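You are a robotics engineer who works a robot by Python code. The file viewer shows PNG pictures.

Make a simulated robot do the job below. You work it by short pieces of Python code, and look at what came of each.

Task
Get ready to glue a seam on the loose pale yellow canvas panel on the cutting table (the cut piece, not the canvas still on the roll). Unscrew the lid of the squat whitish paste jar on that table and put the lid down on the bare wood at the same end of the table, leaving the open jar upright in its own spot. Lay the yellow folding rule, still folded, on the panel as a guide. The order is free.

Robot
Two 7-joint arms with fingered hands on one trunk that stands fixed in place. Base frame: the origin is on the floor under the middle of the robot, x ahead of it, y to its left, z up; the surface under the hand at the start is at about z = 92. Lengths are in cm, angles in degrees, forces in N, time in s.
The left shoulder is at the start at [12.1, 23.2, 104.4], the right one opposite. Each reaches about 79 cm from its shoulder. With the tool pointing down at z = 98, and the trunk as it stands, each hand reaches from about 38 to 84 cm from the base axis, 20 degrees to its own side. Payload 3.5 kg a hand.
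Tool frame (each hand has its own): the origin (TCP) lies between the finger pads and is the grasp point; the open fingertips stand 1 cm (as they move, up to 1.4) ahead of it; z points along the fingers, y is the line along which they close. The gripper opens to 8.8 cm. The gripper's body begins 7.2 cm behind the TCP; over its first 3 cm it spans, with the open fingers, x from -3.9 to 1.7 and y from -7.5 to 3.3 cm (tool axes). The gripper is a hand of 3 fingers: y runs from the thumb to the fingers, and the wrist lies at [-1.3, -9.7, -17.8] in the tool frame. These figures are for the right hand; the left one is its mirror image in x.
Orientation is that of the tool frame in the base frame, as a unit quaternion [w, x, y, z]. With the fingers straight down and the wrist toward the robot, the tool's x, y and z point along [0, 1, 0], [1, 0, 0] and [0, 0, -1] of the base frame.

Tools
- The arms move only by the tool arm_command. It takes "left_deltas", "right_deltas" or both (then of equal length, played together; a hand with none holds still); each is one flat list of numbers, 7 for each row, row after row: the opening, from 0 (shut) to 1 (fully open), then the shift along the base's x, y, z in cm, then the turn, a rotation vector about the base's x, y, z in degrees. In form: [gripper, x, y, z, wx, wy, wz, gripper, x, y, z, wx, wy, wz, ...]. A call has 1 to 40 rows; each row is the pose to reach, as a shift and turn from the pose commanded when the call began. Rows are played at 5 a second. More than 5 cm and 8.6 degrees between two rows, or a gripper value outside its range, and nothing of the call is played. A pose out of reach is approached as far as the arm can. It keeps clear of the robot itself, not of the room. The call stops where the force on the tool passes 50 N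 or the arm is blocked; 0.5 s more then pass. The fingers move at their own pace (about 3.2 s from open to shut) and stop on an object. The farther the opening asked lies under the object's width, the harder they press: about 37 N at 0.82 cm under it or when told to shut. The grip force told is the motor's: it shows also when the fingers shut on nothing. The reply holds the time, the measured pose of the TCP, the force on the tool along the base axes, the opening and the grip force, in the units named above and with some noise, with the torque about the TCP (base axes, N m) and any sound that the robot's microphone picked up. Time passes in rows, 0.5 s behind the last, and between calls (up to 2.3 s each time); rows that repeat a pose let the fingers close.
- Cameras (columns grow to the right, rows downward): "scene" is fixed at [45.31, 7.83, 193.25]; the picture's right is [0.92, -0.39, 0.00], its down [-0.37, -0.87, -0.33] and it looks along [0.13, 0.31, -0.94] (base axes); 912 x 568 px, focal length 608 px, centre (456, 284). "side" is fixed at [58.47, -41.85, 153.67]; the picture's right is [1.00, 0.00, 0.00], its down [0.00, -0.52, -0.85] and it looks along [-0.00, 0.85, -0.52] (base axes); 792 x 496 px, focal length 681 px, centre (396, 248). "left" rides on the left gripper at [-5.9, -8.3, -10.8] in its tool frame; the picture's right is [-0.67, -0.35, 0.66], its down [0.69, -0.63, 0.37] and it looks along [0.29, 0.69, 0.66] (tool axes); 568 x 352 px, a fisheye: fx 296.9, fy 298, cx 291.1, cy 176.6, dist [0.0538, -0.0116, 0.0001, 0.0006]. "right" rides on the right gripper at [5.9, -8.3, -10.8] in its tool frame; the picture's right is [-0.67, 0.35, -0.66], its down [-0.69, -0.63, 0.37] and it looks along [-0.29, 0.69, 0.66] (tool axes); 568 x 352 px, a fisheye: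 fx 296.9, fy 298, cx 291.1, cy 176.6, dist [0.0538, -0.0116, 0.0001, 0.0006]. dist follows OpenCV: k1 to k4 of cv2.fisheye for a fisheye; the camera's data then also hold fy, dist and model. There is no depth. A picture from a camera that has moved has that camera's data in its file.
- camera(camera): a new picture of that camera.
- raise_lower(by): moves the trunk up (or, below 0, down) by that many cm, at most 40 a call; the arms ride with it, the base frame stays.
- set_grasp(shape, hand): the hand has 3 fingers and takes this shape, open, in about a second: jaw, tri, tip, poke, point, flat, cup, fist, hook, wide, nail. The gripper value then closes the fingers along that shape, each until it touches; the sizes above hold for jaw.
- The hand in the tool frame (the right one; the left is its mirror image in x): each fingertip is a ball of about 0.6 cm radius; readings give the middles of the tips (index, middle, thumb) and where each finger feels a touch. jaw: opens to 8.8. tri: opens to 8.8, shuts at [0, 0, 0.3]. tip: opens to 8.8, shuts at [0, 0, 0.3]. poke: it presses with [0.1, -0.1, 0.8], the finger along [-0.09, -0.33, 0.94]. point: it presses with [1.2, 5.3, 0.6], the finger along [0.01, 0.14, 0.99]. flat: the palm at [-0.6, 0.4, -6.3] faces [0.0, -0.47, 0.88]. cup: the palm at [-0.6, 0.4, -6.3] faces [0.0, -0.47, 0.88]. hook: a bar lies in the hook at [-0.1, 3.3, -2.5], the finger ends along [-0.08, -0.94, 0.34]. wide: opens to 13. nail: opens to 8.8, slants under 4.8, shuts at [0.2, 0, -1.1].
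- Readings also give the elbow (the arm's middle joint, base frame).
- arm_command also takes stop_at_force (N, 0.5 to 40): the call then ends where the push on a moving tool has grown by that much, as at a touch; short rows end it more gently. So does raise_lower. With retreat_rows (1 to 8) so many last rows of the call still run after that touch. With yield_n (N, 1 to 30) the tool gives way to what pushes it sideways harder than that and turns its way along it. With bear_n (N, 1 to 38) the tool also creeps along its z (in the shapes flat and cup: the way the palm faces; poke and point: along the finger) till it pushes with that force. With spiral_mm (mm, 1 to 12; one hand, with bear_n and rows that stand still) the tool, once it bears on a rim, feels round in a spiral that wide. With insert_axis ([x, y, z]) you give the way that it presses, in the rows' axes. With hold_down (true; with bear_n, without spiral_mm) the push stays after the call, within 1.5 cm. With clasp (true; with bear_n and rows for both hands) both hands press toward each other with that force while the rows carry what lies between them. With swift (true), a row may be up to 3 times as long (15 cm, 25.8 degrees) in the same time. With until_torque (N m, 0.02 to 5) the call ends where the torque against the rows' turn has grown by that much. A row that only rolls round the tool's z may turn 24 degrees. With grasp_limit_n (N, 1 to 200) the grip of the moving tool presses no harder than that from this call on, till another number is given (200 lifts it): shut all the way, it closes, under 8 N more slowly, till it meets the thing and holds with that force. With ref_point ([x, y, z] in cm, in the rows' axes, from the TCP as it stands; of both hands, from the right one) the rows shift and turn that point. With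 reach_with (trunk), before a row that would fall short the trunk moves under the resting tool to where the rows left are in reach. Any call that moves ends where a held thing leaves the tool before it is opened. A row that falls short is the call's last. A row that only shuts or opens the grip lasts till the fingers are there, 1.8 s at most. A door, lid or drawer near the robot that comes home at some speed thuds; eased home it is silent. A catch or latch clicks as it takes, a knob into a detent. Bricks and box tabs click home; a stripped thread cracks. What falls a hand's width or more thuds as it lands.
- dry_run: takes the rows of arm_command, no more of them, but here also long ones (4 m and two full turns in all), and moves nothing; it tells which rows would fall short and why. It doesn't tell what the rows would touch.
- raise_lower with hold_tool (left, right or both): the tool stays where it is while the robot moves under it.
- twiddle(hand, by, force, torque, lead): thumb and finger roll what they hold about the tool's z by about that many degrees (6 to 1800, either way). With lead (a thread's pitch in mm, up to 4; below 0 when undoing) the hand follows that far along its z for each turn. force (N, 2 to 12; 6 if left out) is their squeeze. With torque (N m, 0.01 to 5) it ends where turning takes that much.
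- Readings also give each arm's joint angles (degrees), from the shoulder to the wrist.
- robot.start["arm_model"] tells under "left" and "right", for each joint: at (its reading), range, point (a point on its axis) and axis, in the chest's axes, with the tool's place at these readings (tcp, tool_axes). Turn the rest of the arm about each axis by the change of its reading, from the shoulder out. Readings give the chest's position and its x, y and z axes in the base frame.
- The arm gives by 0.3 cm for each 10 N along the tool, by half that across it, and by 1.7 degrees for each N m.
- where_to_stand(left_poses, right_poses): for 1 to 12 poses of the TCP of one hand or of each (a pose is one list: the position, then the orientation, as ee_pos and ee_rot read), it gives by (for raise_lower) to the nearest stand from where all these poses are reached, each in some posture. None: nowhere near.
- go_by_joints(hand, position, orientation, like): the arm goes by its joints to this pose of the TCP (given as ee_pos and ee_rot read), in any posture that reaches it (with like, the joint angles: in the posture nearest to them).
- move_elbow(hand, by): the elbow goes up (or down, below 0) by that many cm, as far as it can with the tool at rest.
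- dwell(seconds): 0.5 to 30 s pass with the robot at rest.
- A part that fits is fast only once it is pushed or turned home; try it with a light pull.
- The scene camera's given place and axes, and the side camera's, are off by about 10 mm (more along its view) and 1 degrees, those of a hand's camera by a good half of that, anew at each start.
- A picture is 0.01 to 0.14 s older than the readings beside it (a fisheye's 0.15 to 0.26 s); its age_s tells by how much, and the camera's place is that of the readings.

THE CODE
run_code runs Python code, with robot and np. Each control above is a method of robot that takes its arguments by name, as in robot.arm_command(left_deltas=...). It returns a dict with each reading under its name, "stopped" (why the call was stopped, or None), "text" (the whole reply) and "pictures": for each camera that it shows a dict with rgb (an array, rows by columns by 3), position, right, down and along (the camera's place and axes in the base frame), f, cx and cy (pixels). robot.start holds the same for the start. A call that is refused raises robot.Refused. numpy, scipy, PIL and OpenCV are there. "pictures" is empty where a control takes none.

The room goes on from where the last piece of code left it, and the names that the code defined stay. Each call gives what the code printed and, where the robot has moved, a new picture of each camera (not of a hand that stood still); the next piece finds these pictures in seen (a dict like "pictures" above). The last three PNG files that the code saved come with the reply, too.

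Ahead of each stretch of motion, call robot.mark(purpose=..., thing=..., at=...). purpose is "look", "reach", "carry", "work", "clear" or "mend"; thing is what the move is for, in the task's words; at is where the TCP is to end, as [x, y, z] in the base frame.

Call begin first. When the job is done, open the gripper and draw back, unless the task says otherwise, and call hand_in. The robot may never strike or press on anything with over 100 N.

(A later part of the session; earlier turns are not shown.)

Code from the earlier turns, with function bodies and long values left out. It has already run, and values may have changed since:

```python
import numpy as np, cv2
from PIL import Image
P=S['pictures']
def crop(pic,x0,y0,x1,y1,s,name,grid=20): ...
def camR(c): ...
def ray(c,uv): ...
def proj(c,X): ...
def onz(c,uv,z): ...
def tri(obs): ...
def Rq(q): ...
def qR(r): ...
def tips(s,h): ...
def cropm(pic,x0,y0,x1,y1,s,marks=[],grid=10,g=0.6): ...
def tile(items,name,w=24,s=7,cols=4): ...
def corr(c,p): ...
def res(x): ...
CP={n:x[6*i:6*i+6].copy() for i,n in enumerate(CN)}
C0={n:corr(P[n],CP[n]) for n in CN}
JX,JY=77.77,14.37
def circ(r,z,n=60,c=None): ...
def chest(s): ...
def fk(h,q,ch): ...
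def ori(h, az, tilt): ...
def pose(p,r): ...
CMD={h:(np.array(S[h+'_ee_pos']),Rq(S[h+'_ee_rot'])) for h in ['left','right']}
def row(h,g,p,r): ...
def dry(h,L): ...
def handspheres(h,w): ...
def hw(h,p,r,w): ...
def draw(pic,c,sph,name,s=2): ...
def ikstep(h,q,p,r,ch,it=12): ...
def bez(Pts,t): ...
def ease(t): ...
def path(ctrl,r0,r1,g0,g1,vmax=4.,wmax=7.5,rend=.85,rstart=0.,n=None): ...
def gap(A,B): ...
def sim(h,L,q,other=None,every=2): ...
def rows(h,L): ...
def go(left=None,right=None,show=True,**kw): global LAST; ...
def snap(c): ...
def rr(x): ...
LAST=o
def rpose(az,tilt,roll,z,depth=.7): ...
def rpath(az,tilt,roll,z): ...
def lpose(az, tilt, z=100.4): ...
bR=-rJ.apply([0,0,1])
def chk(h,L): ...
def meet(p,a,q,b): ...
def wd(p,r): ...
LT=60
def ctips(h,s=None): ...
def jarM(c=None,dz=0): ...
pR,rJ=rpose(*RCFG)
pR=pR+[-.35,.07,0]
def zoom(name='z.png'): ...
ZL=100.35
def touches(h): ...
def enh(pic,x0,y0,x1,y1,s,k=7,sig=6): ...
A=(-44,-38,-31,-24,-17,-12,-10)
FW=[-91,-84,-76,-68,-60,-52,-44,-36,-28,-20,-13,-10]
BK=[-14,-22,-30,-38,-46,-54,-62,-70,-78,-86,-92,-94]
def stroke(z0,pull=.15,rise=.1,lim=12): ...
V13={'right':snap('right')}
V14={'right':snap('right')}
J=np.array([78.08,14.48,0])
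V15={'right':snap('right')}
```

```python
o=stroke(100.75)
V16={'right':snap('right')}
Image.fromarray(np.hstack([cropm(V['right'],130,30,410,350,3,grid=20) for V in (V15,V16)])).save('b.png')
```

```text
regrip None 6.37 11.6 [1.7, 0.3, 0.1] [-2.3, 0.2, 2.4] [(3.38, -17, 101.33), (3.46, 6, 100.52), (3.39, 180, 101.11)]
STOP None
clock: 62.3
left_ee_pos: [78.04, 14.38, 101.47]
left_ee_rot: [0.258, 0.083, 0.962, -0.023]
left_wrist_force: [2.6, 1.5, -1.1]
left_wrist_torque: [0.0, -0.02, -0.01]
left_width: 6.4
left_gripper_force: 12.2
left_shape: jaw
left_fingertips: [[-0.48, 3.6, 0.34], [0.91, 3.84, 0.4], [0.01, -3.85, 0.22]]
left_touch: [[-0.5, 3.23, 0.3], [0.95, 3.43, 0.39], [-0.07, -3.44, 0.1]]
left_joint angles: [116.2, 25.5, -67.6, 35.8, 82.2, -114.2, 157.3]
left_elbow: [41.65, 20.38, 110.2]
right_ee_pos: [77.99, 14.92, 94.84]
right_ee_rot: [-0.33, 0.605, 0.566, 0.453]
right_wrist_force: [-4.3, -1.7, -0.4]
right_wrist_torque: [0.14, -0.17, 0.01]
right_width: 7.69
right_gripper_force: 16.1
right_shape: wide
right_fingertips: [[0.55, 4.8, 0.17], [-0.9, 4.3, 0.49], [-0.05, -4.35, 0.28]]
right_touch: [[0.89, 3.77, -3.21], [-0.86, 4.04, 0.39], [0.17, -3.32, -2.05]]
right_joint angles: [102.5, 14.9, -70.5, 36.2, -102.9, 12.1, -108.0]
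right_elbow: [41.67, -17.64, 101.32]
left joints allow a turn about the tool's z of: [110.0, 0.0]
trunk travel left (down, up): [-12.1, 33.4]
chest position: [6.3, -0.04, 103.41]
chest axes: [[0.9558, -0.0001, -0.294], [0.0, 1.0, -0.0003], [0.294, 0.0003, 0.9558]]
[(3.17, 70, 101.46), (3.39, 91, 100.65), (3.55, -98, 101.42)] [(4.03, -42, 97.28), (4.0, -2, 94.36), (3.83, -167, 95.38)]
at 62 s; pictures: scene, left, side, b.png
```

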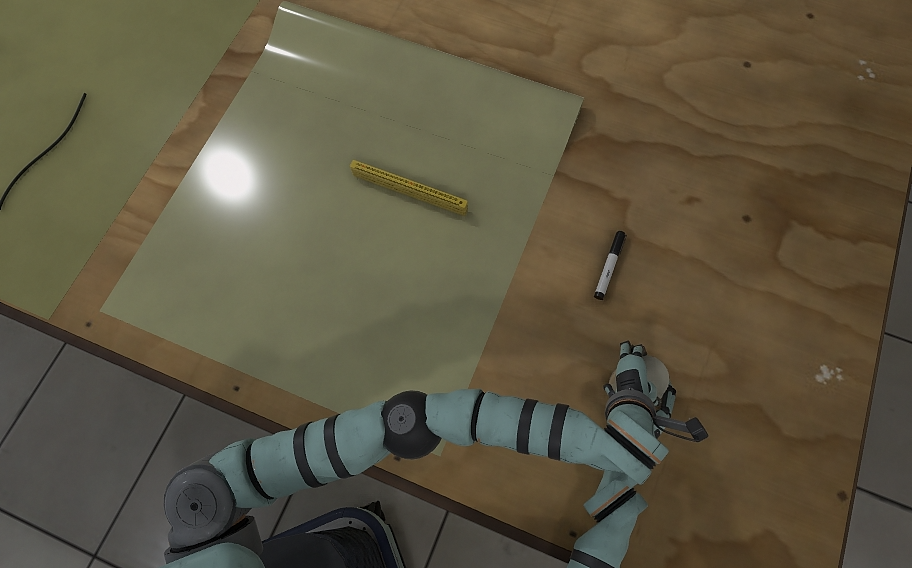

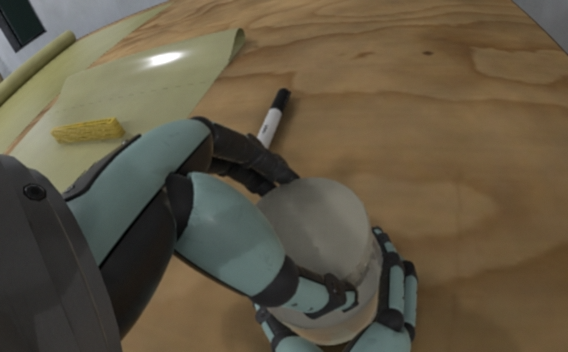

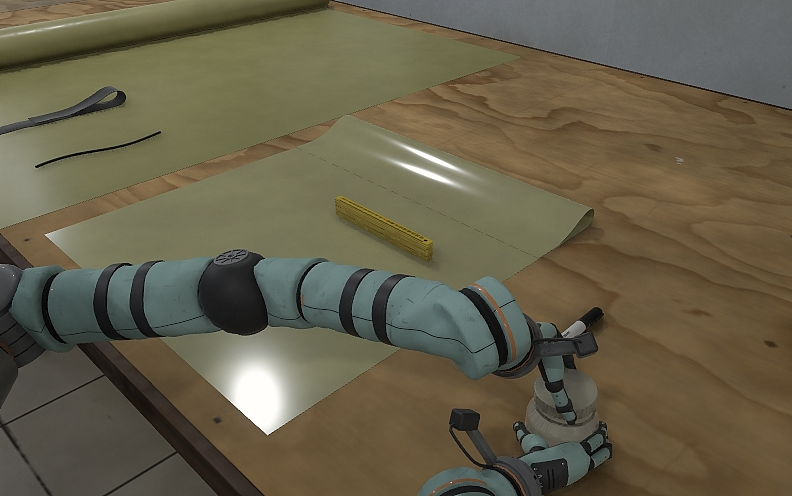

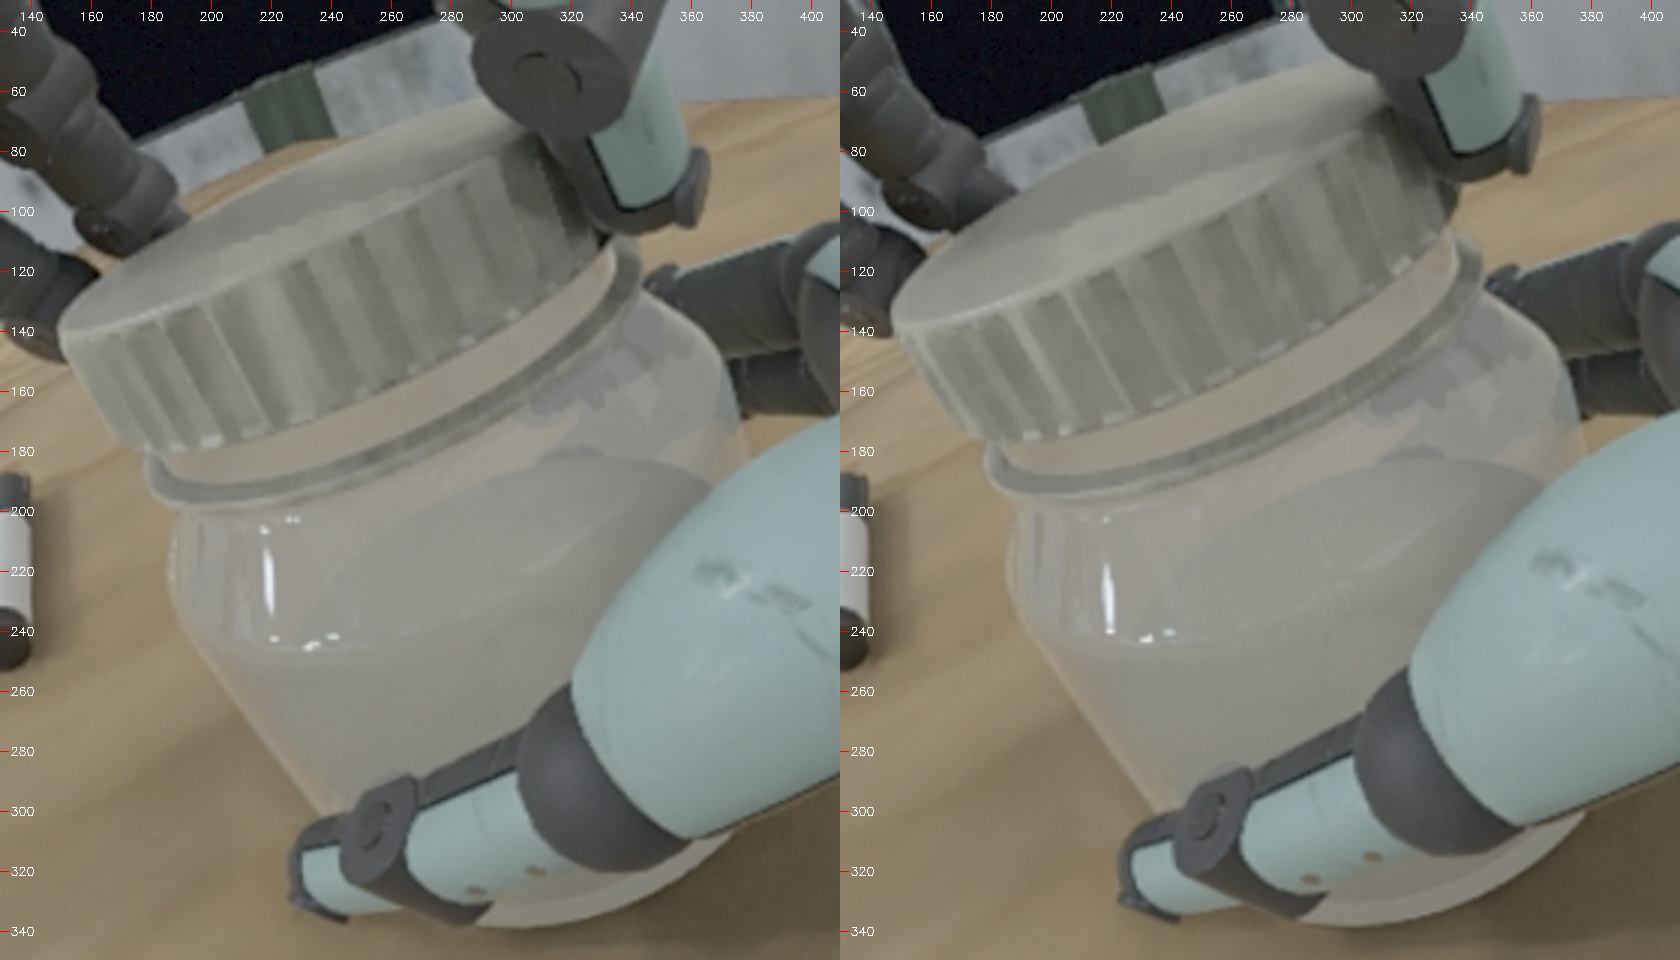

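```python
LIDP=np.array([64.5,23.0])
robot.mark(purpose='carry',thing='lid of the paste jar',at=[64.5,23.0,93.3])
p,r=CMD['left']
o=go(left=[(0,p+[.08,.05,z],r) for z in (.3,.7,1.2,1.7,2.2)],stop_at_force=5,grasp_limit_n=9)
print(touches('left')); zoom()
```

```text
STOP None
clock: 64.7
left_ee_pos: [78.0, 14.37, 103.61]
left_ee_rot: [0.257, 0.084, 0.963, -0.023]
left_wrist_force: [0.9, -0.4, 0.3]
left_wrist_torque: [-0.03, 0.06, -0.02]
left_width: 6.38
left_gripper_force: 8.8
left_shape: jaw
left_fingertips: [[-0.52, 3.48, 0.34], [0.91, 3.63, 0.31], [-0.14, -3.93, 0.32]]
left_touch: [[-0.49, 3.14, 0.31], [0.88, 3.28, 0.29], [-0.1, -3.54, 0.11]]
left_joint angles: [118.7, 24.0, -66.6, 31.1, 81.9, -114.1, 154.0]
left_elbow: [41.1, 19.7, 111.51]
right_ee_pos: [77.98, 14.96, 94.88]
right_ee_rot: [-0.33, 0.605, 0.566, 0.453]
right_wrist_force: [1.0, 0.4, 0.3]
right_wrist_torque: [0.08, -0.01, -0.01]
right_width: 8.44
right_gripper_force: 15.8
right_shape: wide
right_fingertips: [[0.45, 4.94, 0.14], [-0.9, 4.3, 0.49], [-0.05, -4.05, 0.32]]
right_touch: [[0.87, 3.85, -3.14], [-0.83, 3.97, 0.39], [-0.01, -3.68, -0.38]]
right_joint angles: [102.6, 14.8, -70.5, 36.0, -102.7, 12.4, -108.3]
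right_elbow: [41.53, -17.13, 101.49]
left joints allow a turn about the tool's z of: [110.0, 0.0]
trunk travel left (down, up): [-12.1, 33.4]
chest position: [6.29, -0.02, 103.42]
chest axes: [[0.9558, -0.0002, -0.2939], [0.0, 1.0, -0.0005], [0.2939, 0.0005, 0.9558]]
[(3.06, 70, 103.58), (3.23, 92, 102.92), (3.66, -99, 103.57)]
at 65 s; pictures: scene, right, left, side, z.png
```

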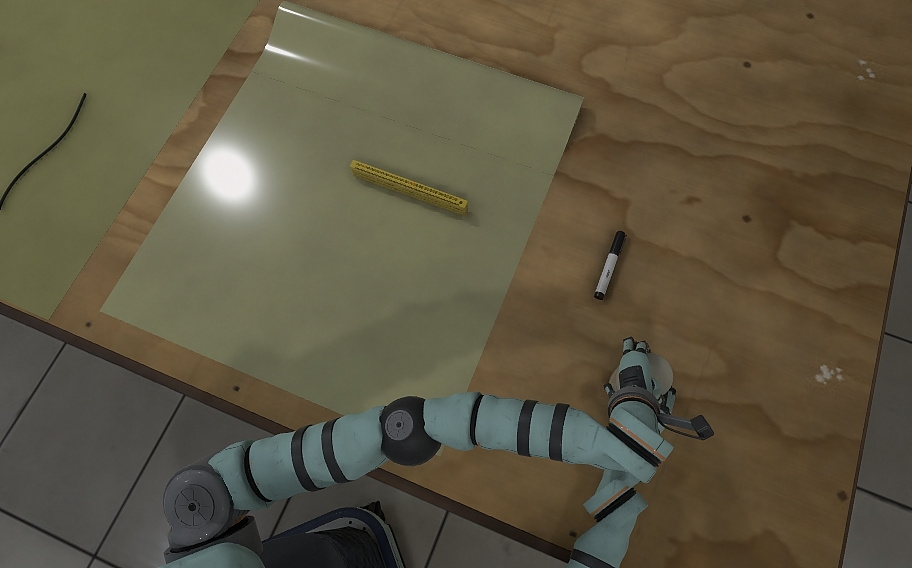

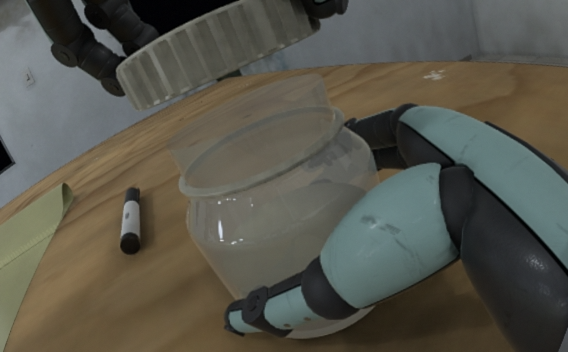

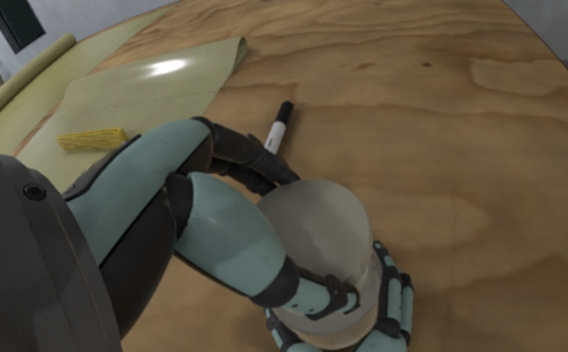

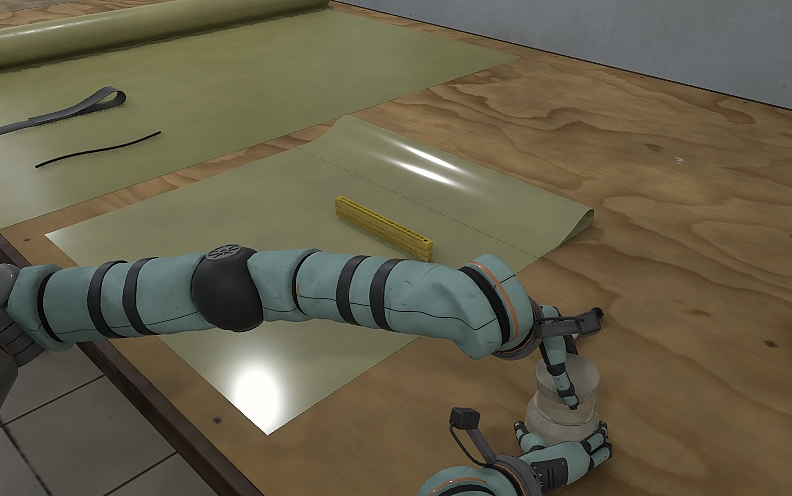

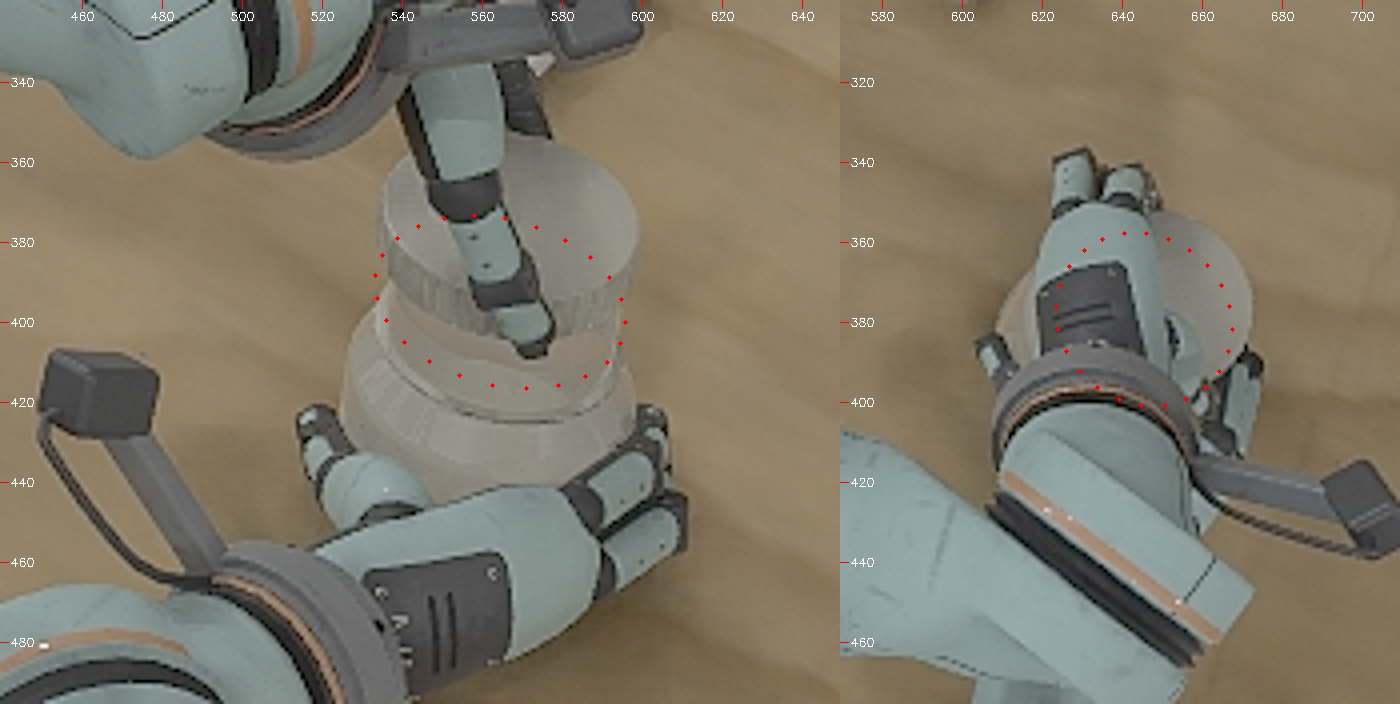

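```python
V17={k:dict(v) for k,v in seen.items()}
cr=corr(V17['right'],CP['right']); cl=corr(V17['left'],CP['left'])
M=np.vstack([circ(3.38,104.0,40,(78.1,14.15)),circ(3.38,102.45,40,(78.1,14.15))])
Image.fromarray(np.vstack([cropm(V17['right'],80,0,380,140,4,proj(cr,M),grid=20),cropm(V17['left'],160,160,460,320,4,proj(cl,M[:40]),grid=20)])).save('a.png')
p,r=CMD['left']; rD=ori('left',-50,LT); D=np.array([68.5,24.5,93.3])
LD=path([p,p+[-3,3.5,2],D+[0,0,13],D+[0,0,1.3]],r,rD,0,0,vmax=2.5,wmax=5)
B=hw('right',pR,rJ,8); ch=chest(LAST)
sim('left',LD,LAST['left_joint angles'],B,every=1)
print([(round(float(np.linalg.norm(l[1][:2]-J[:2])),1),round(float(l[1][2]-1.2),1)) for l in LD])
print(robot.dry_run(left_deltas=rows('left',LD))['text'])
```

```text
0 [ 77.68  15.05 103.78] err 0.0 [ 117.   29.  -66.   39.   82. -114.  153.] elbow [ 42.  22. 111.] low 102.4 (5.0, 'flange', 'cam')
1 [ 76.9   15.91 104.15] err 0.0 [ 115.   35.  -65.   49.   84. -115.  153.] elbow [ 42.  25. 111.] low 102.8 (5.5, 'flange', 'cam')
2 [ 75.8   17.1  104.51] err 0.0 [ 113.   41.  -63.   59.   86. -115.  152.] elbow [ 41.  29. 111.] low 103.2 (6.6, 'flange', 'cam')
3 [ 74.43  18.53 104.68] err 0.0 [ 110.   47.  -62.   68.   87. -114.  149.] elbow [ 40.  32. 110.] low 103.3 (8.0, 'flange', 'cam')
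4 [ 72.93  20.07 104.48] err 0.0 [ 107.   53.  -60.   76.   88. -111.  145.] elbow [ 39.  35. 110.] low 103.1 (9.1, 'thumb', 'cam')
5 [ 71.47  21.55 103.75] err 0.0 [ 104.   59.  -58.   83.   88. -107.  141.] elbow [ 38.  38. 109.] low 102.4 (9.6, 'thumb', 'thumb')
6 [ 70.22  22.8  102.4 ] err 0.0 [ 100.   64.  -56.   89.   88. -103.  136.] elbow [ 36.  41. 108.] low 101.0 (9.5, 'thumb', 'thumb')
7 [ 69.31  23.7  100.51] err 0.0 [ 95.  67. -54.  93.  86. -97. 131.] elbow [ 35.  43. 107.] low 99.1 (9.2, 'thumb', 'thumb')
8 [68.77 24.24 98.3 ] err 0.0 [ 91.  69. -53.  95.  84. -91. 126.] elbow [ 34.  44. 106.] low 96.9 (8.7, 'index', 'thumb')
9 [68.54 24.46 96.17] err 0.0 [ 88.  70. -53.  97.  81. -88. 125.] elbow [ 34.  45. 105.] low 94.8 (8.3, 'index', 'thumb')
10 [68.5 24.5 94.6] err 0.0 [ 86.  70. -53.  98.  79. -86. 126.] elbow [ 34.  45. 104.] low 93.2 (8.1, 'cam', 'cam')
[(0.7, 102.6), (1.9, 103.0), (3.5, 103.3), (5.5, 103.5), (7.6, 103.3), (9.7, 102.5), (11.4, 101.2), (12.7, 99.3), (13.5, 97.1), (13.8, 95.0), (13.9, 93.4)]
every row is in reach
left fingertips at the last pose, as now bent (base frame): [[71.4, 26.2, 94.7], [70.8, 27.3, 94.0], [65.6, 21.7, 94.5]]
at 65 s; pictures: scene, side, a.png
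```

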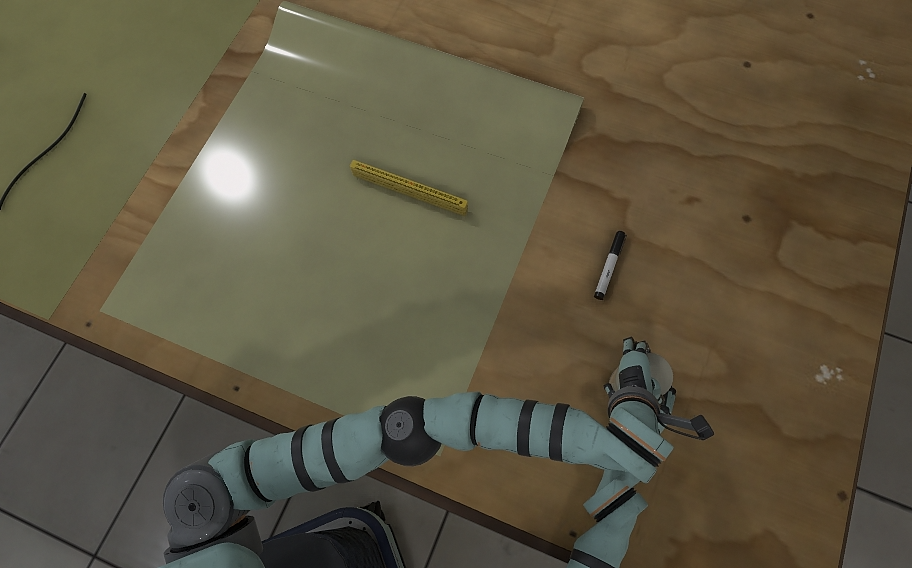

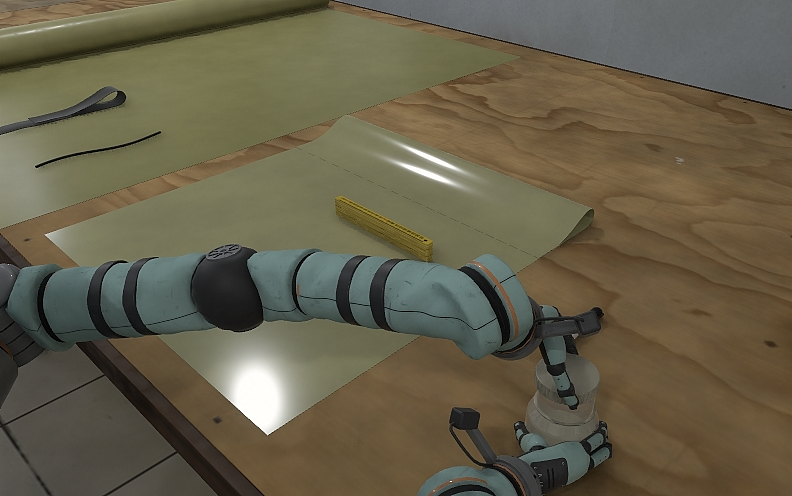

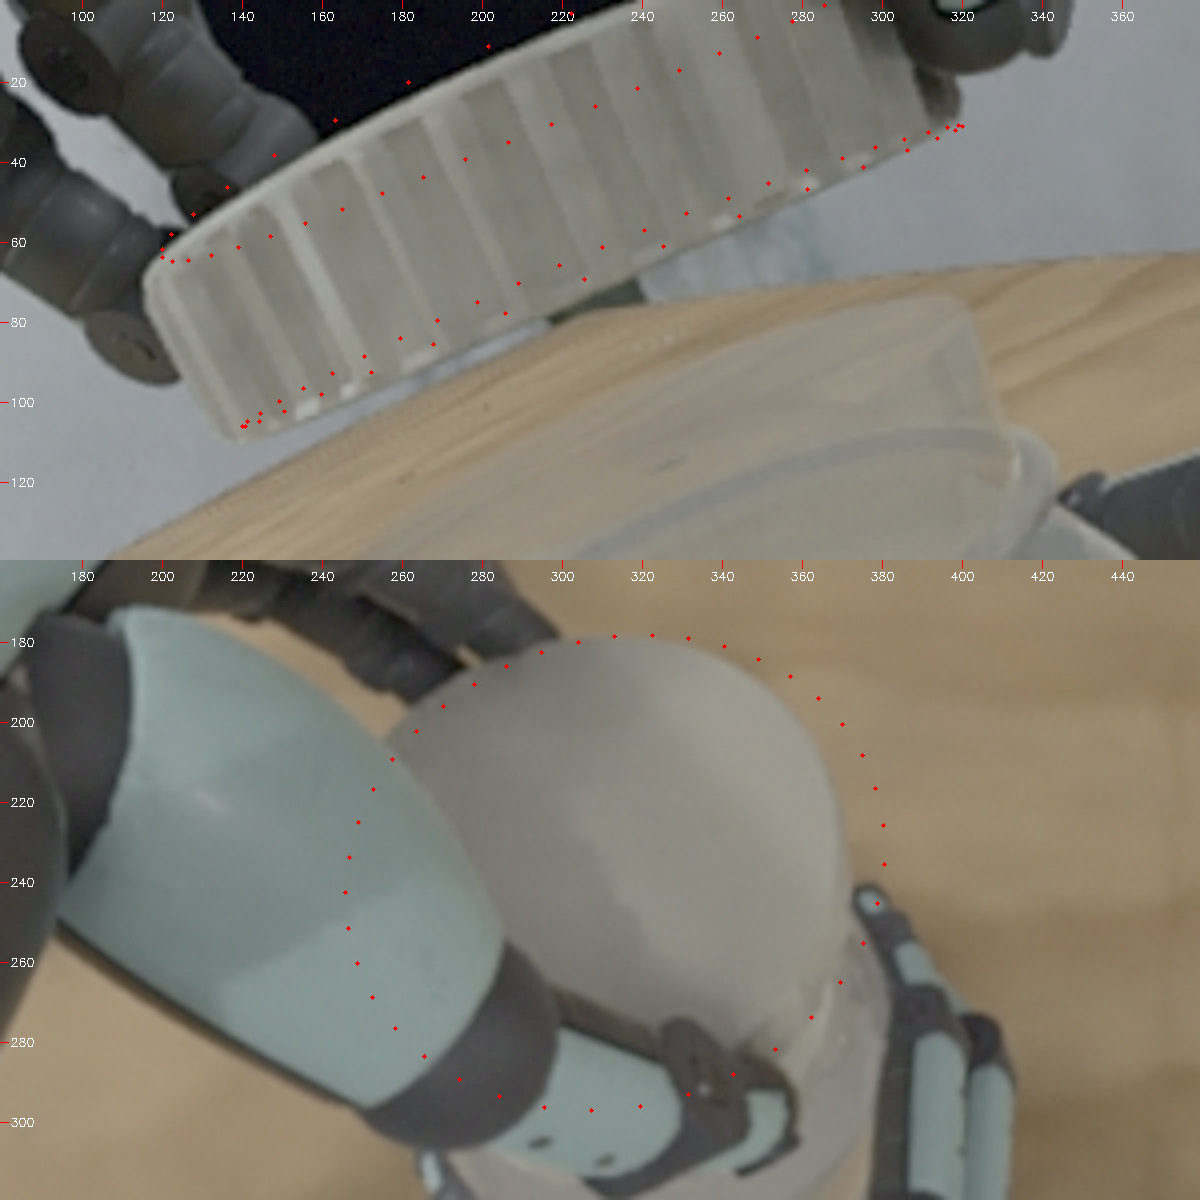

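```python
robot.mark(purpose='carry',thing='lid of the paste jar',at=D.tolist())
o=go(left=LD,show=False); print(o['stopped'],o['left_width'],o['left_wrist_force'],o['left_elbow'])
if not o['stopped']:
    o=go(left=[(0,D+[0,0,z],rD) for z in (.9,.55,.25,0,-.2,-.4)],stop_at_force=3)
```

```text
None 6.25 [0.4, 0.1, -0.5] [33.19, 45.15, 105.14]
STOP stopped in row 6 (left hand): the force on the tool changed by as much as was asked; the commanded pose now lies on the row's line, as far along as the tool got
clock: 69.8
left_ee_pos: [68.33, 24.29, 93.41]
left_ee_rot: [0.236, 0.409, 0.875, -0.11]
left_wrist_force: [-0.6, 0.2, 1.1]
left_wrist_torque: [0.05, -0.03, 0.06]
left_width: 6.25
left_gripper_force: 8.8
left_shape: jaw
left_fingertips: [[-0.52, 3.48, 0.34], [0.91, 3.63, 0.31], [0.08, -3.88, 0.34]]
left_touch: [[-0.41, 3.19, 0.35], [1.04, 3.36, 0.57], [-0.05, -3.46, 0.19]]
left_joint angles: [85.9, 70.2, -54.6, 99.2, 78.1, -85.2, 127.0]
left_elbow: [32.87, 44.76, 104.25]
right_ee_pos: [77.87, 14.97, 94.89]
right_ee_rot: [-0.329, 0.606, 0.567, 0.452]
right_wrist_force: [0.1, -0.4, 1.4]
right_wrist_torque: [0.08, 0.0, -0.02]
right_width: 8.55
right_gripper_force: 16.1
right_shape: wide
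right_fingertips: [[0.45, 4.94, 0.14], [-0.9, 4.3, 0.49], [-0.09, -4.22, 0.29]]
right_touch: [[0.81, 3.88, -3.17], [-0.77, 4.0, 0.36], [0.13, -3.27, -1.94]]
right_joint angles: [102.5, 14.8, -70.4, 35.8, -101.9, 12.3, -109.1]
right_elbow: [41.53, -17.13, 101.49]
left joints allow a turn about the tool's z of: [50.0, -50.0]
trunk travel left (down, up): [-12.1, 33.3]
chest position: [6.14, 0.09, 103.35]
chest axes: [[0.9563, -0.0003, -0.2923], [0.0, 1.0, -0.0011], [0.2923, 0.001, 0.9563]]
stopped in row 6 (left hand): the force on the tool changed by as much as was asked; the commanded pose now lies on the row's line, as far along as the tool got
at 70 s; pictures: scene, left, side
```

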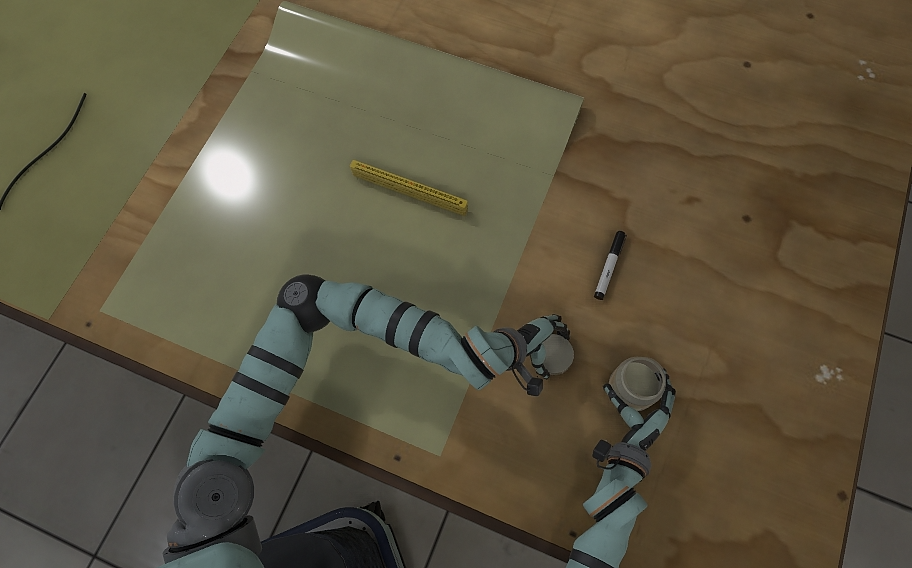

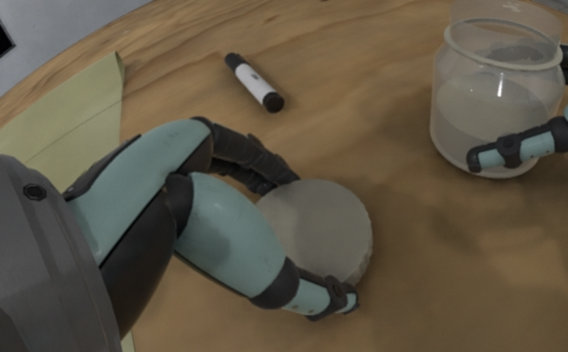

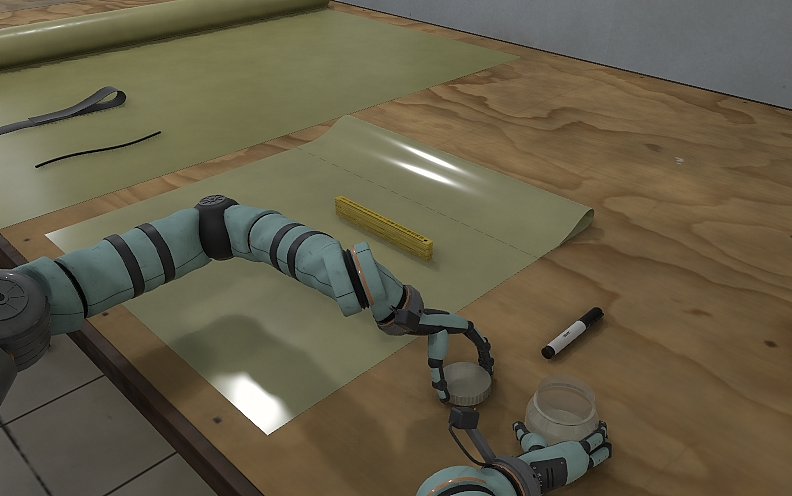

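```python
p,r=CMD['left']; eL=p+[-8,7,16]; eR=np.array([68,0,107.])
LL=[(.96,p,r)]+path([p,p+[0,0,7],eL],r,r,.96,1,n=9)
LR=[(.88,pR,rJ)]+path([pR,pR+10*bR,eR],rJ,ori('right',79,38),.88,1,rstart=.3,rend=1,n=9)
print(chk('left',LL),chk('right',LR),min(gap(hw('left',a[1],a[2],8.8),hw('right',b[1],b[2],13))[0] for a,b in zip(LL,LR)))
t=robot.dry_run(left_deltas=rows('left',LL),right_deltas=rows('right',LR))['text']; print(t)
if 'every row is in reach' in t:
    robot.mark(purpose='clear',thing='lid and open paste jar',at=eL.tolist())
    o=go(left=LL,right=LR)
```

```text
(np.float64(3.040826764418535), np.float64(0.0)) (np.float64(3.1856061923299603), np.float64(3.160387740267528)) 6.6
every row is in reach
left fingertips at the last pose, as now bent (base frame): [[63.4, 33.2, 109.4], [62.8, 34.3, 108.7], [57.5, 28.8, 109.2]]
right fingertips at the last pose, as now bent (base frame): [[72.7, -0.7, 107.6], [72.0, -1.2, 106.2], [63.7, 0.8, 107.0]]
STOP None
clock: 73.7
left_ee_pos: [60.43, 31.51, 109.37]
left_ee_rot: [0.234, 0.409, 0.875, -0.11]
left_wrist_force: [0.6, 0.8, 0.6]
left_wrist_torque: [-0.01, 0.0, 0.01]
left_width: 8.36
left_gripper_force: 0.0
left_shape: jaw
left_fingertips: [[-0.56, 4.91, 0.22], [0.97, 4.96, 0.3], [-0.01, -5.0, 0.08]]
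left_joint angles: [97.4, 88.7, -46.2, 103.7, 106.3, -99.2, 120.3]
left_elbow: [25.94, 49.31, 111.96]
right_ee_pos: [68.02, -0.06, 107.14]
right_ee_rot: [-0.28, 0.695, 0.571, 0.337]
right_wrist_force: [-0.3, -0.3, 0.0]
right_wrist_torque: [-0.02, -0.04, -0.01]
right_width: 12.97
right_gripper_force: 0.1
right_shape: wide
right_fingertips: [[0.49, 7.01, -1.26], [-0.88, 7.16, -1.09], [0.0, -7.18, -1.31]]
right_joint angles: [114.6, 55.5, -74.1, 88.4, -119.0, 50.7, -92.3]
right_elbow: [38.43, -35.28, 113.23]
left joints allow a turn about the tool's z of: [130.0, -50.0]
right joints allow a turn about the tool's z of: [90.0, -30.0]
trunk travel left (down, up): [-12.1, 33.3]
chest position: [6.19, 0.13, 103.52]
chest axes: [[0.9568, -0.0003, -0.2907], [0.0, 1.0, -0.0008], [0.2907, 0.0008, 0.9568]]
at 74 s; pictures: scene, right, left, side
```

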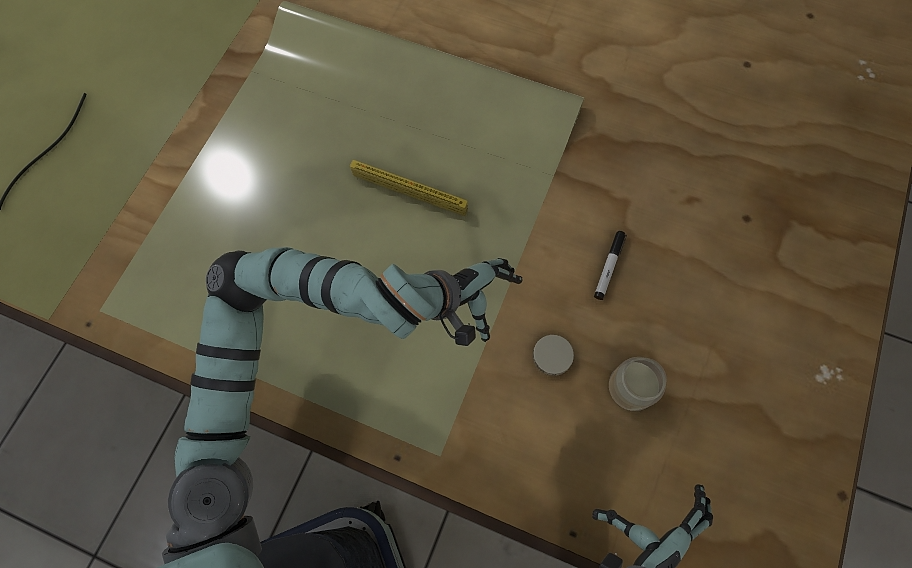

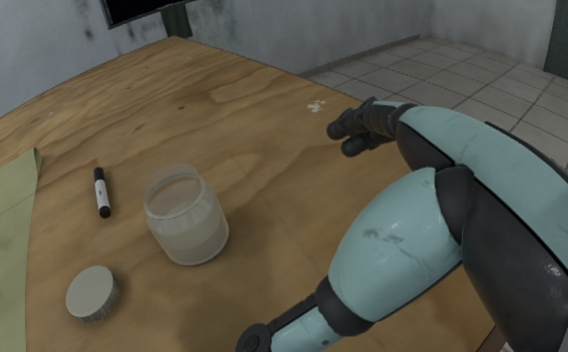

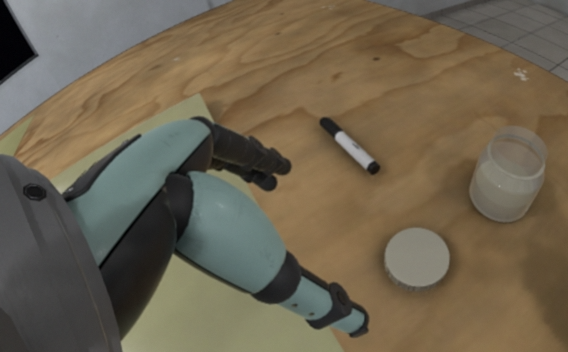

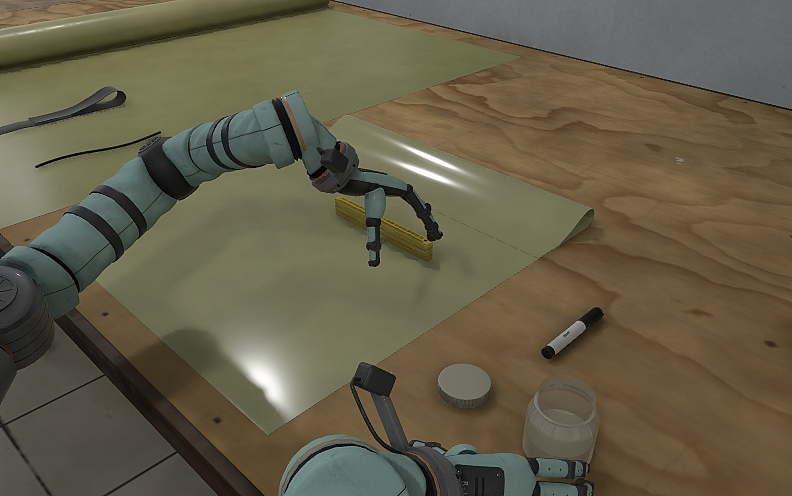

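```python
Image.fromarray(np.hstack([cropm(V['scene'],500,220,700,430,4,proj(C0['scene'],circ(3.9,92.3,24,(JX,JY))),grid=20) for V in (P,seen)])).save('a.png')
print('lid',tri([(C0['scene'],(553.5,354)),(C0['side'],(464.5,381))]))
a,b=onz(C0['scene'],(352,163),95.65),onz(C0['scene'],(467,204),95.65); print('rule',a,b,np.linalg.norm(a-b),np.degrees(np.arctan2(*(b-a)[1::-1])))
```

```text
lid (array([68.18, 24.61, 93.63]), [array([ 0.1, -0.1]), array([-0.2,  0. ])])
rule [48.71 71.74 95.65] [65.24 55.48 95.65] 23.18337988899295 -44.54098974893782
at 74 s; pictures: a.png
```

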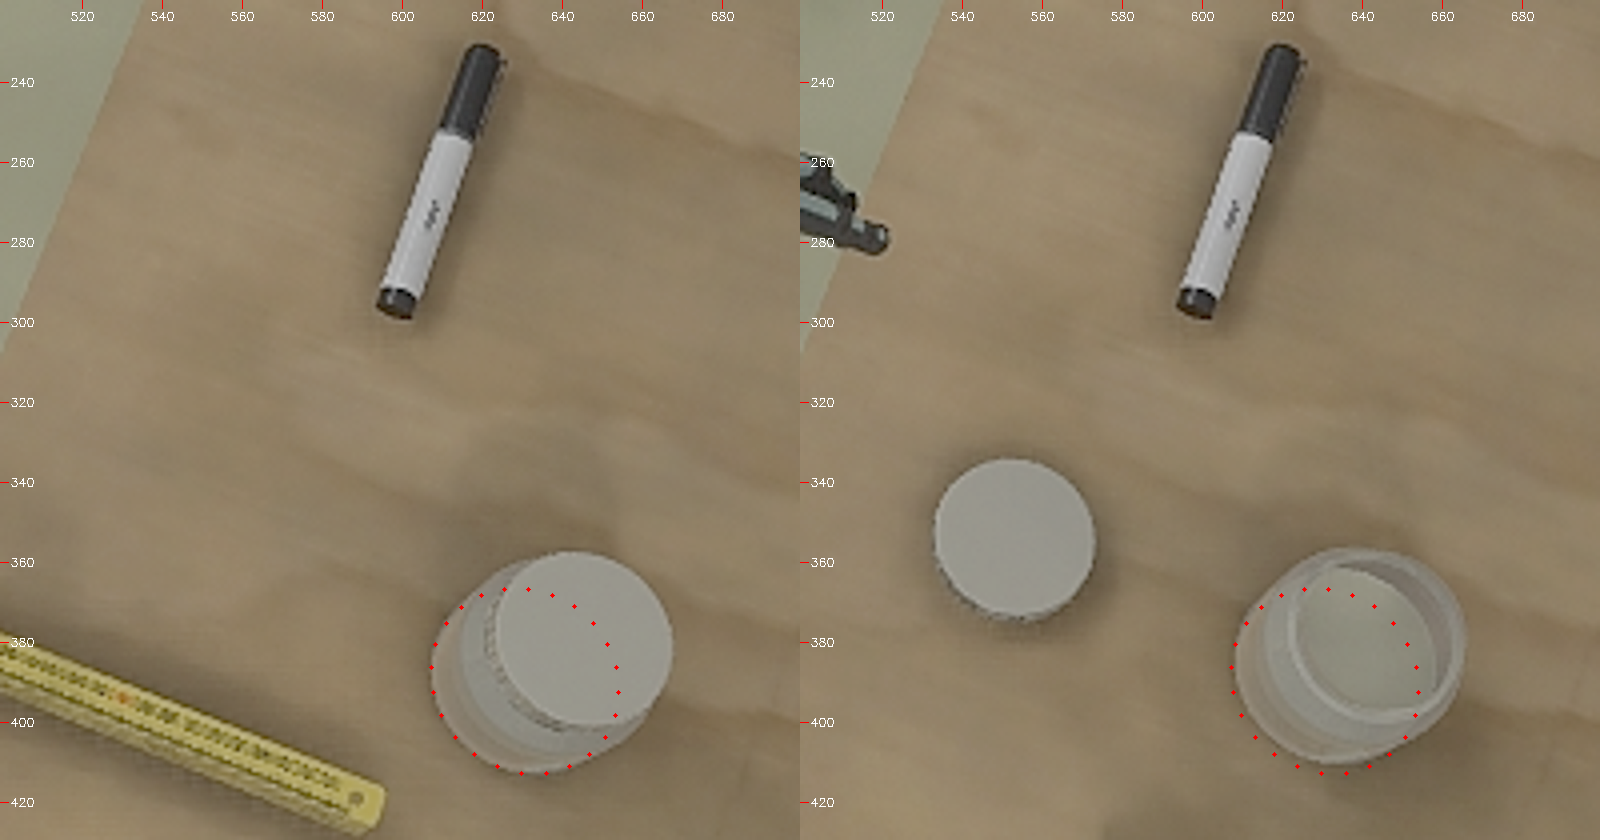

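Request:
hand_in()

```text
Handed in.
```

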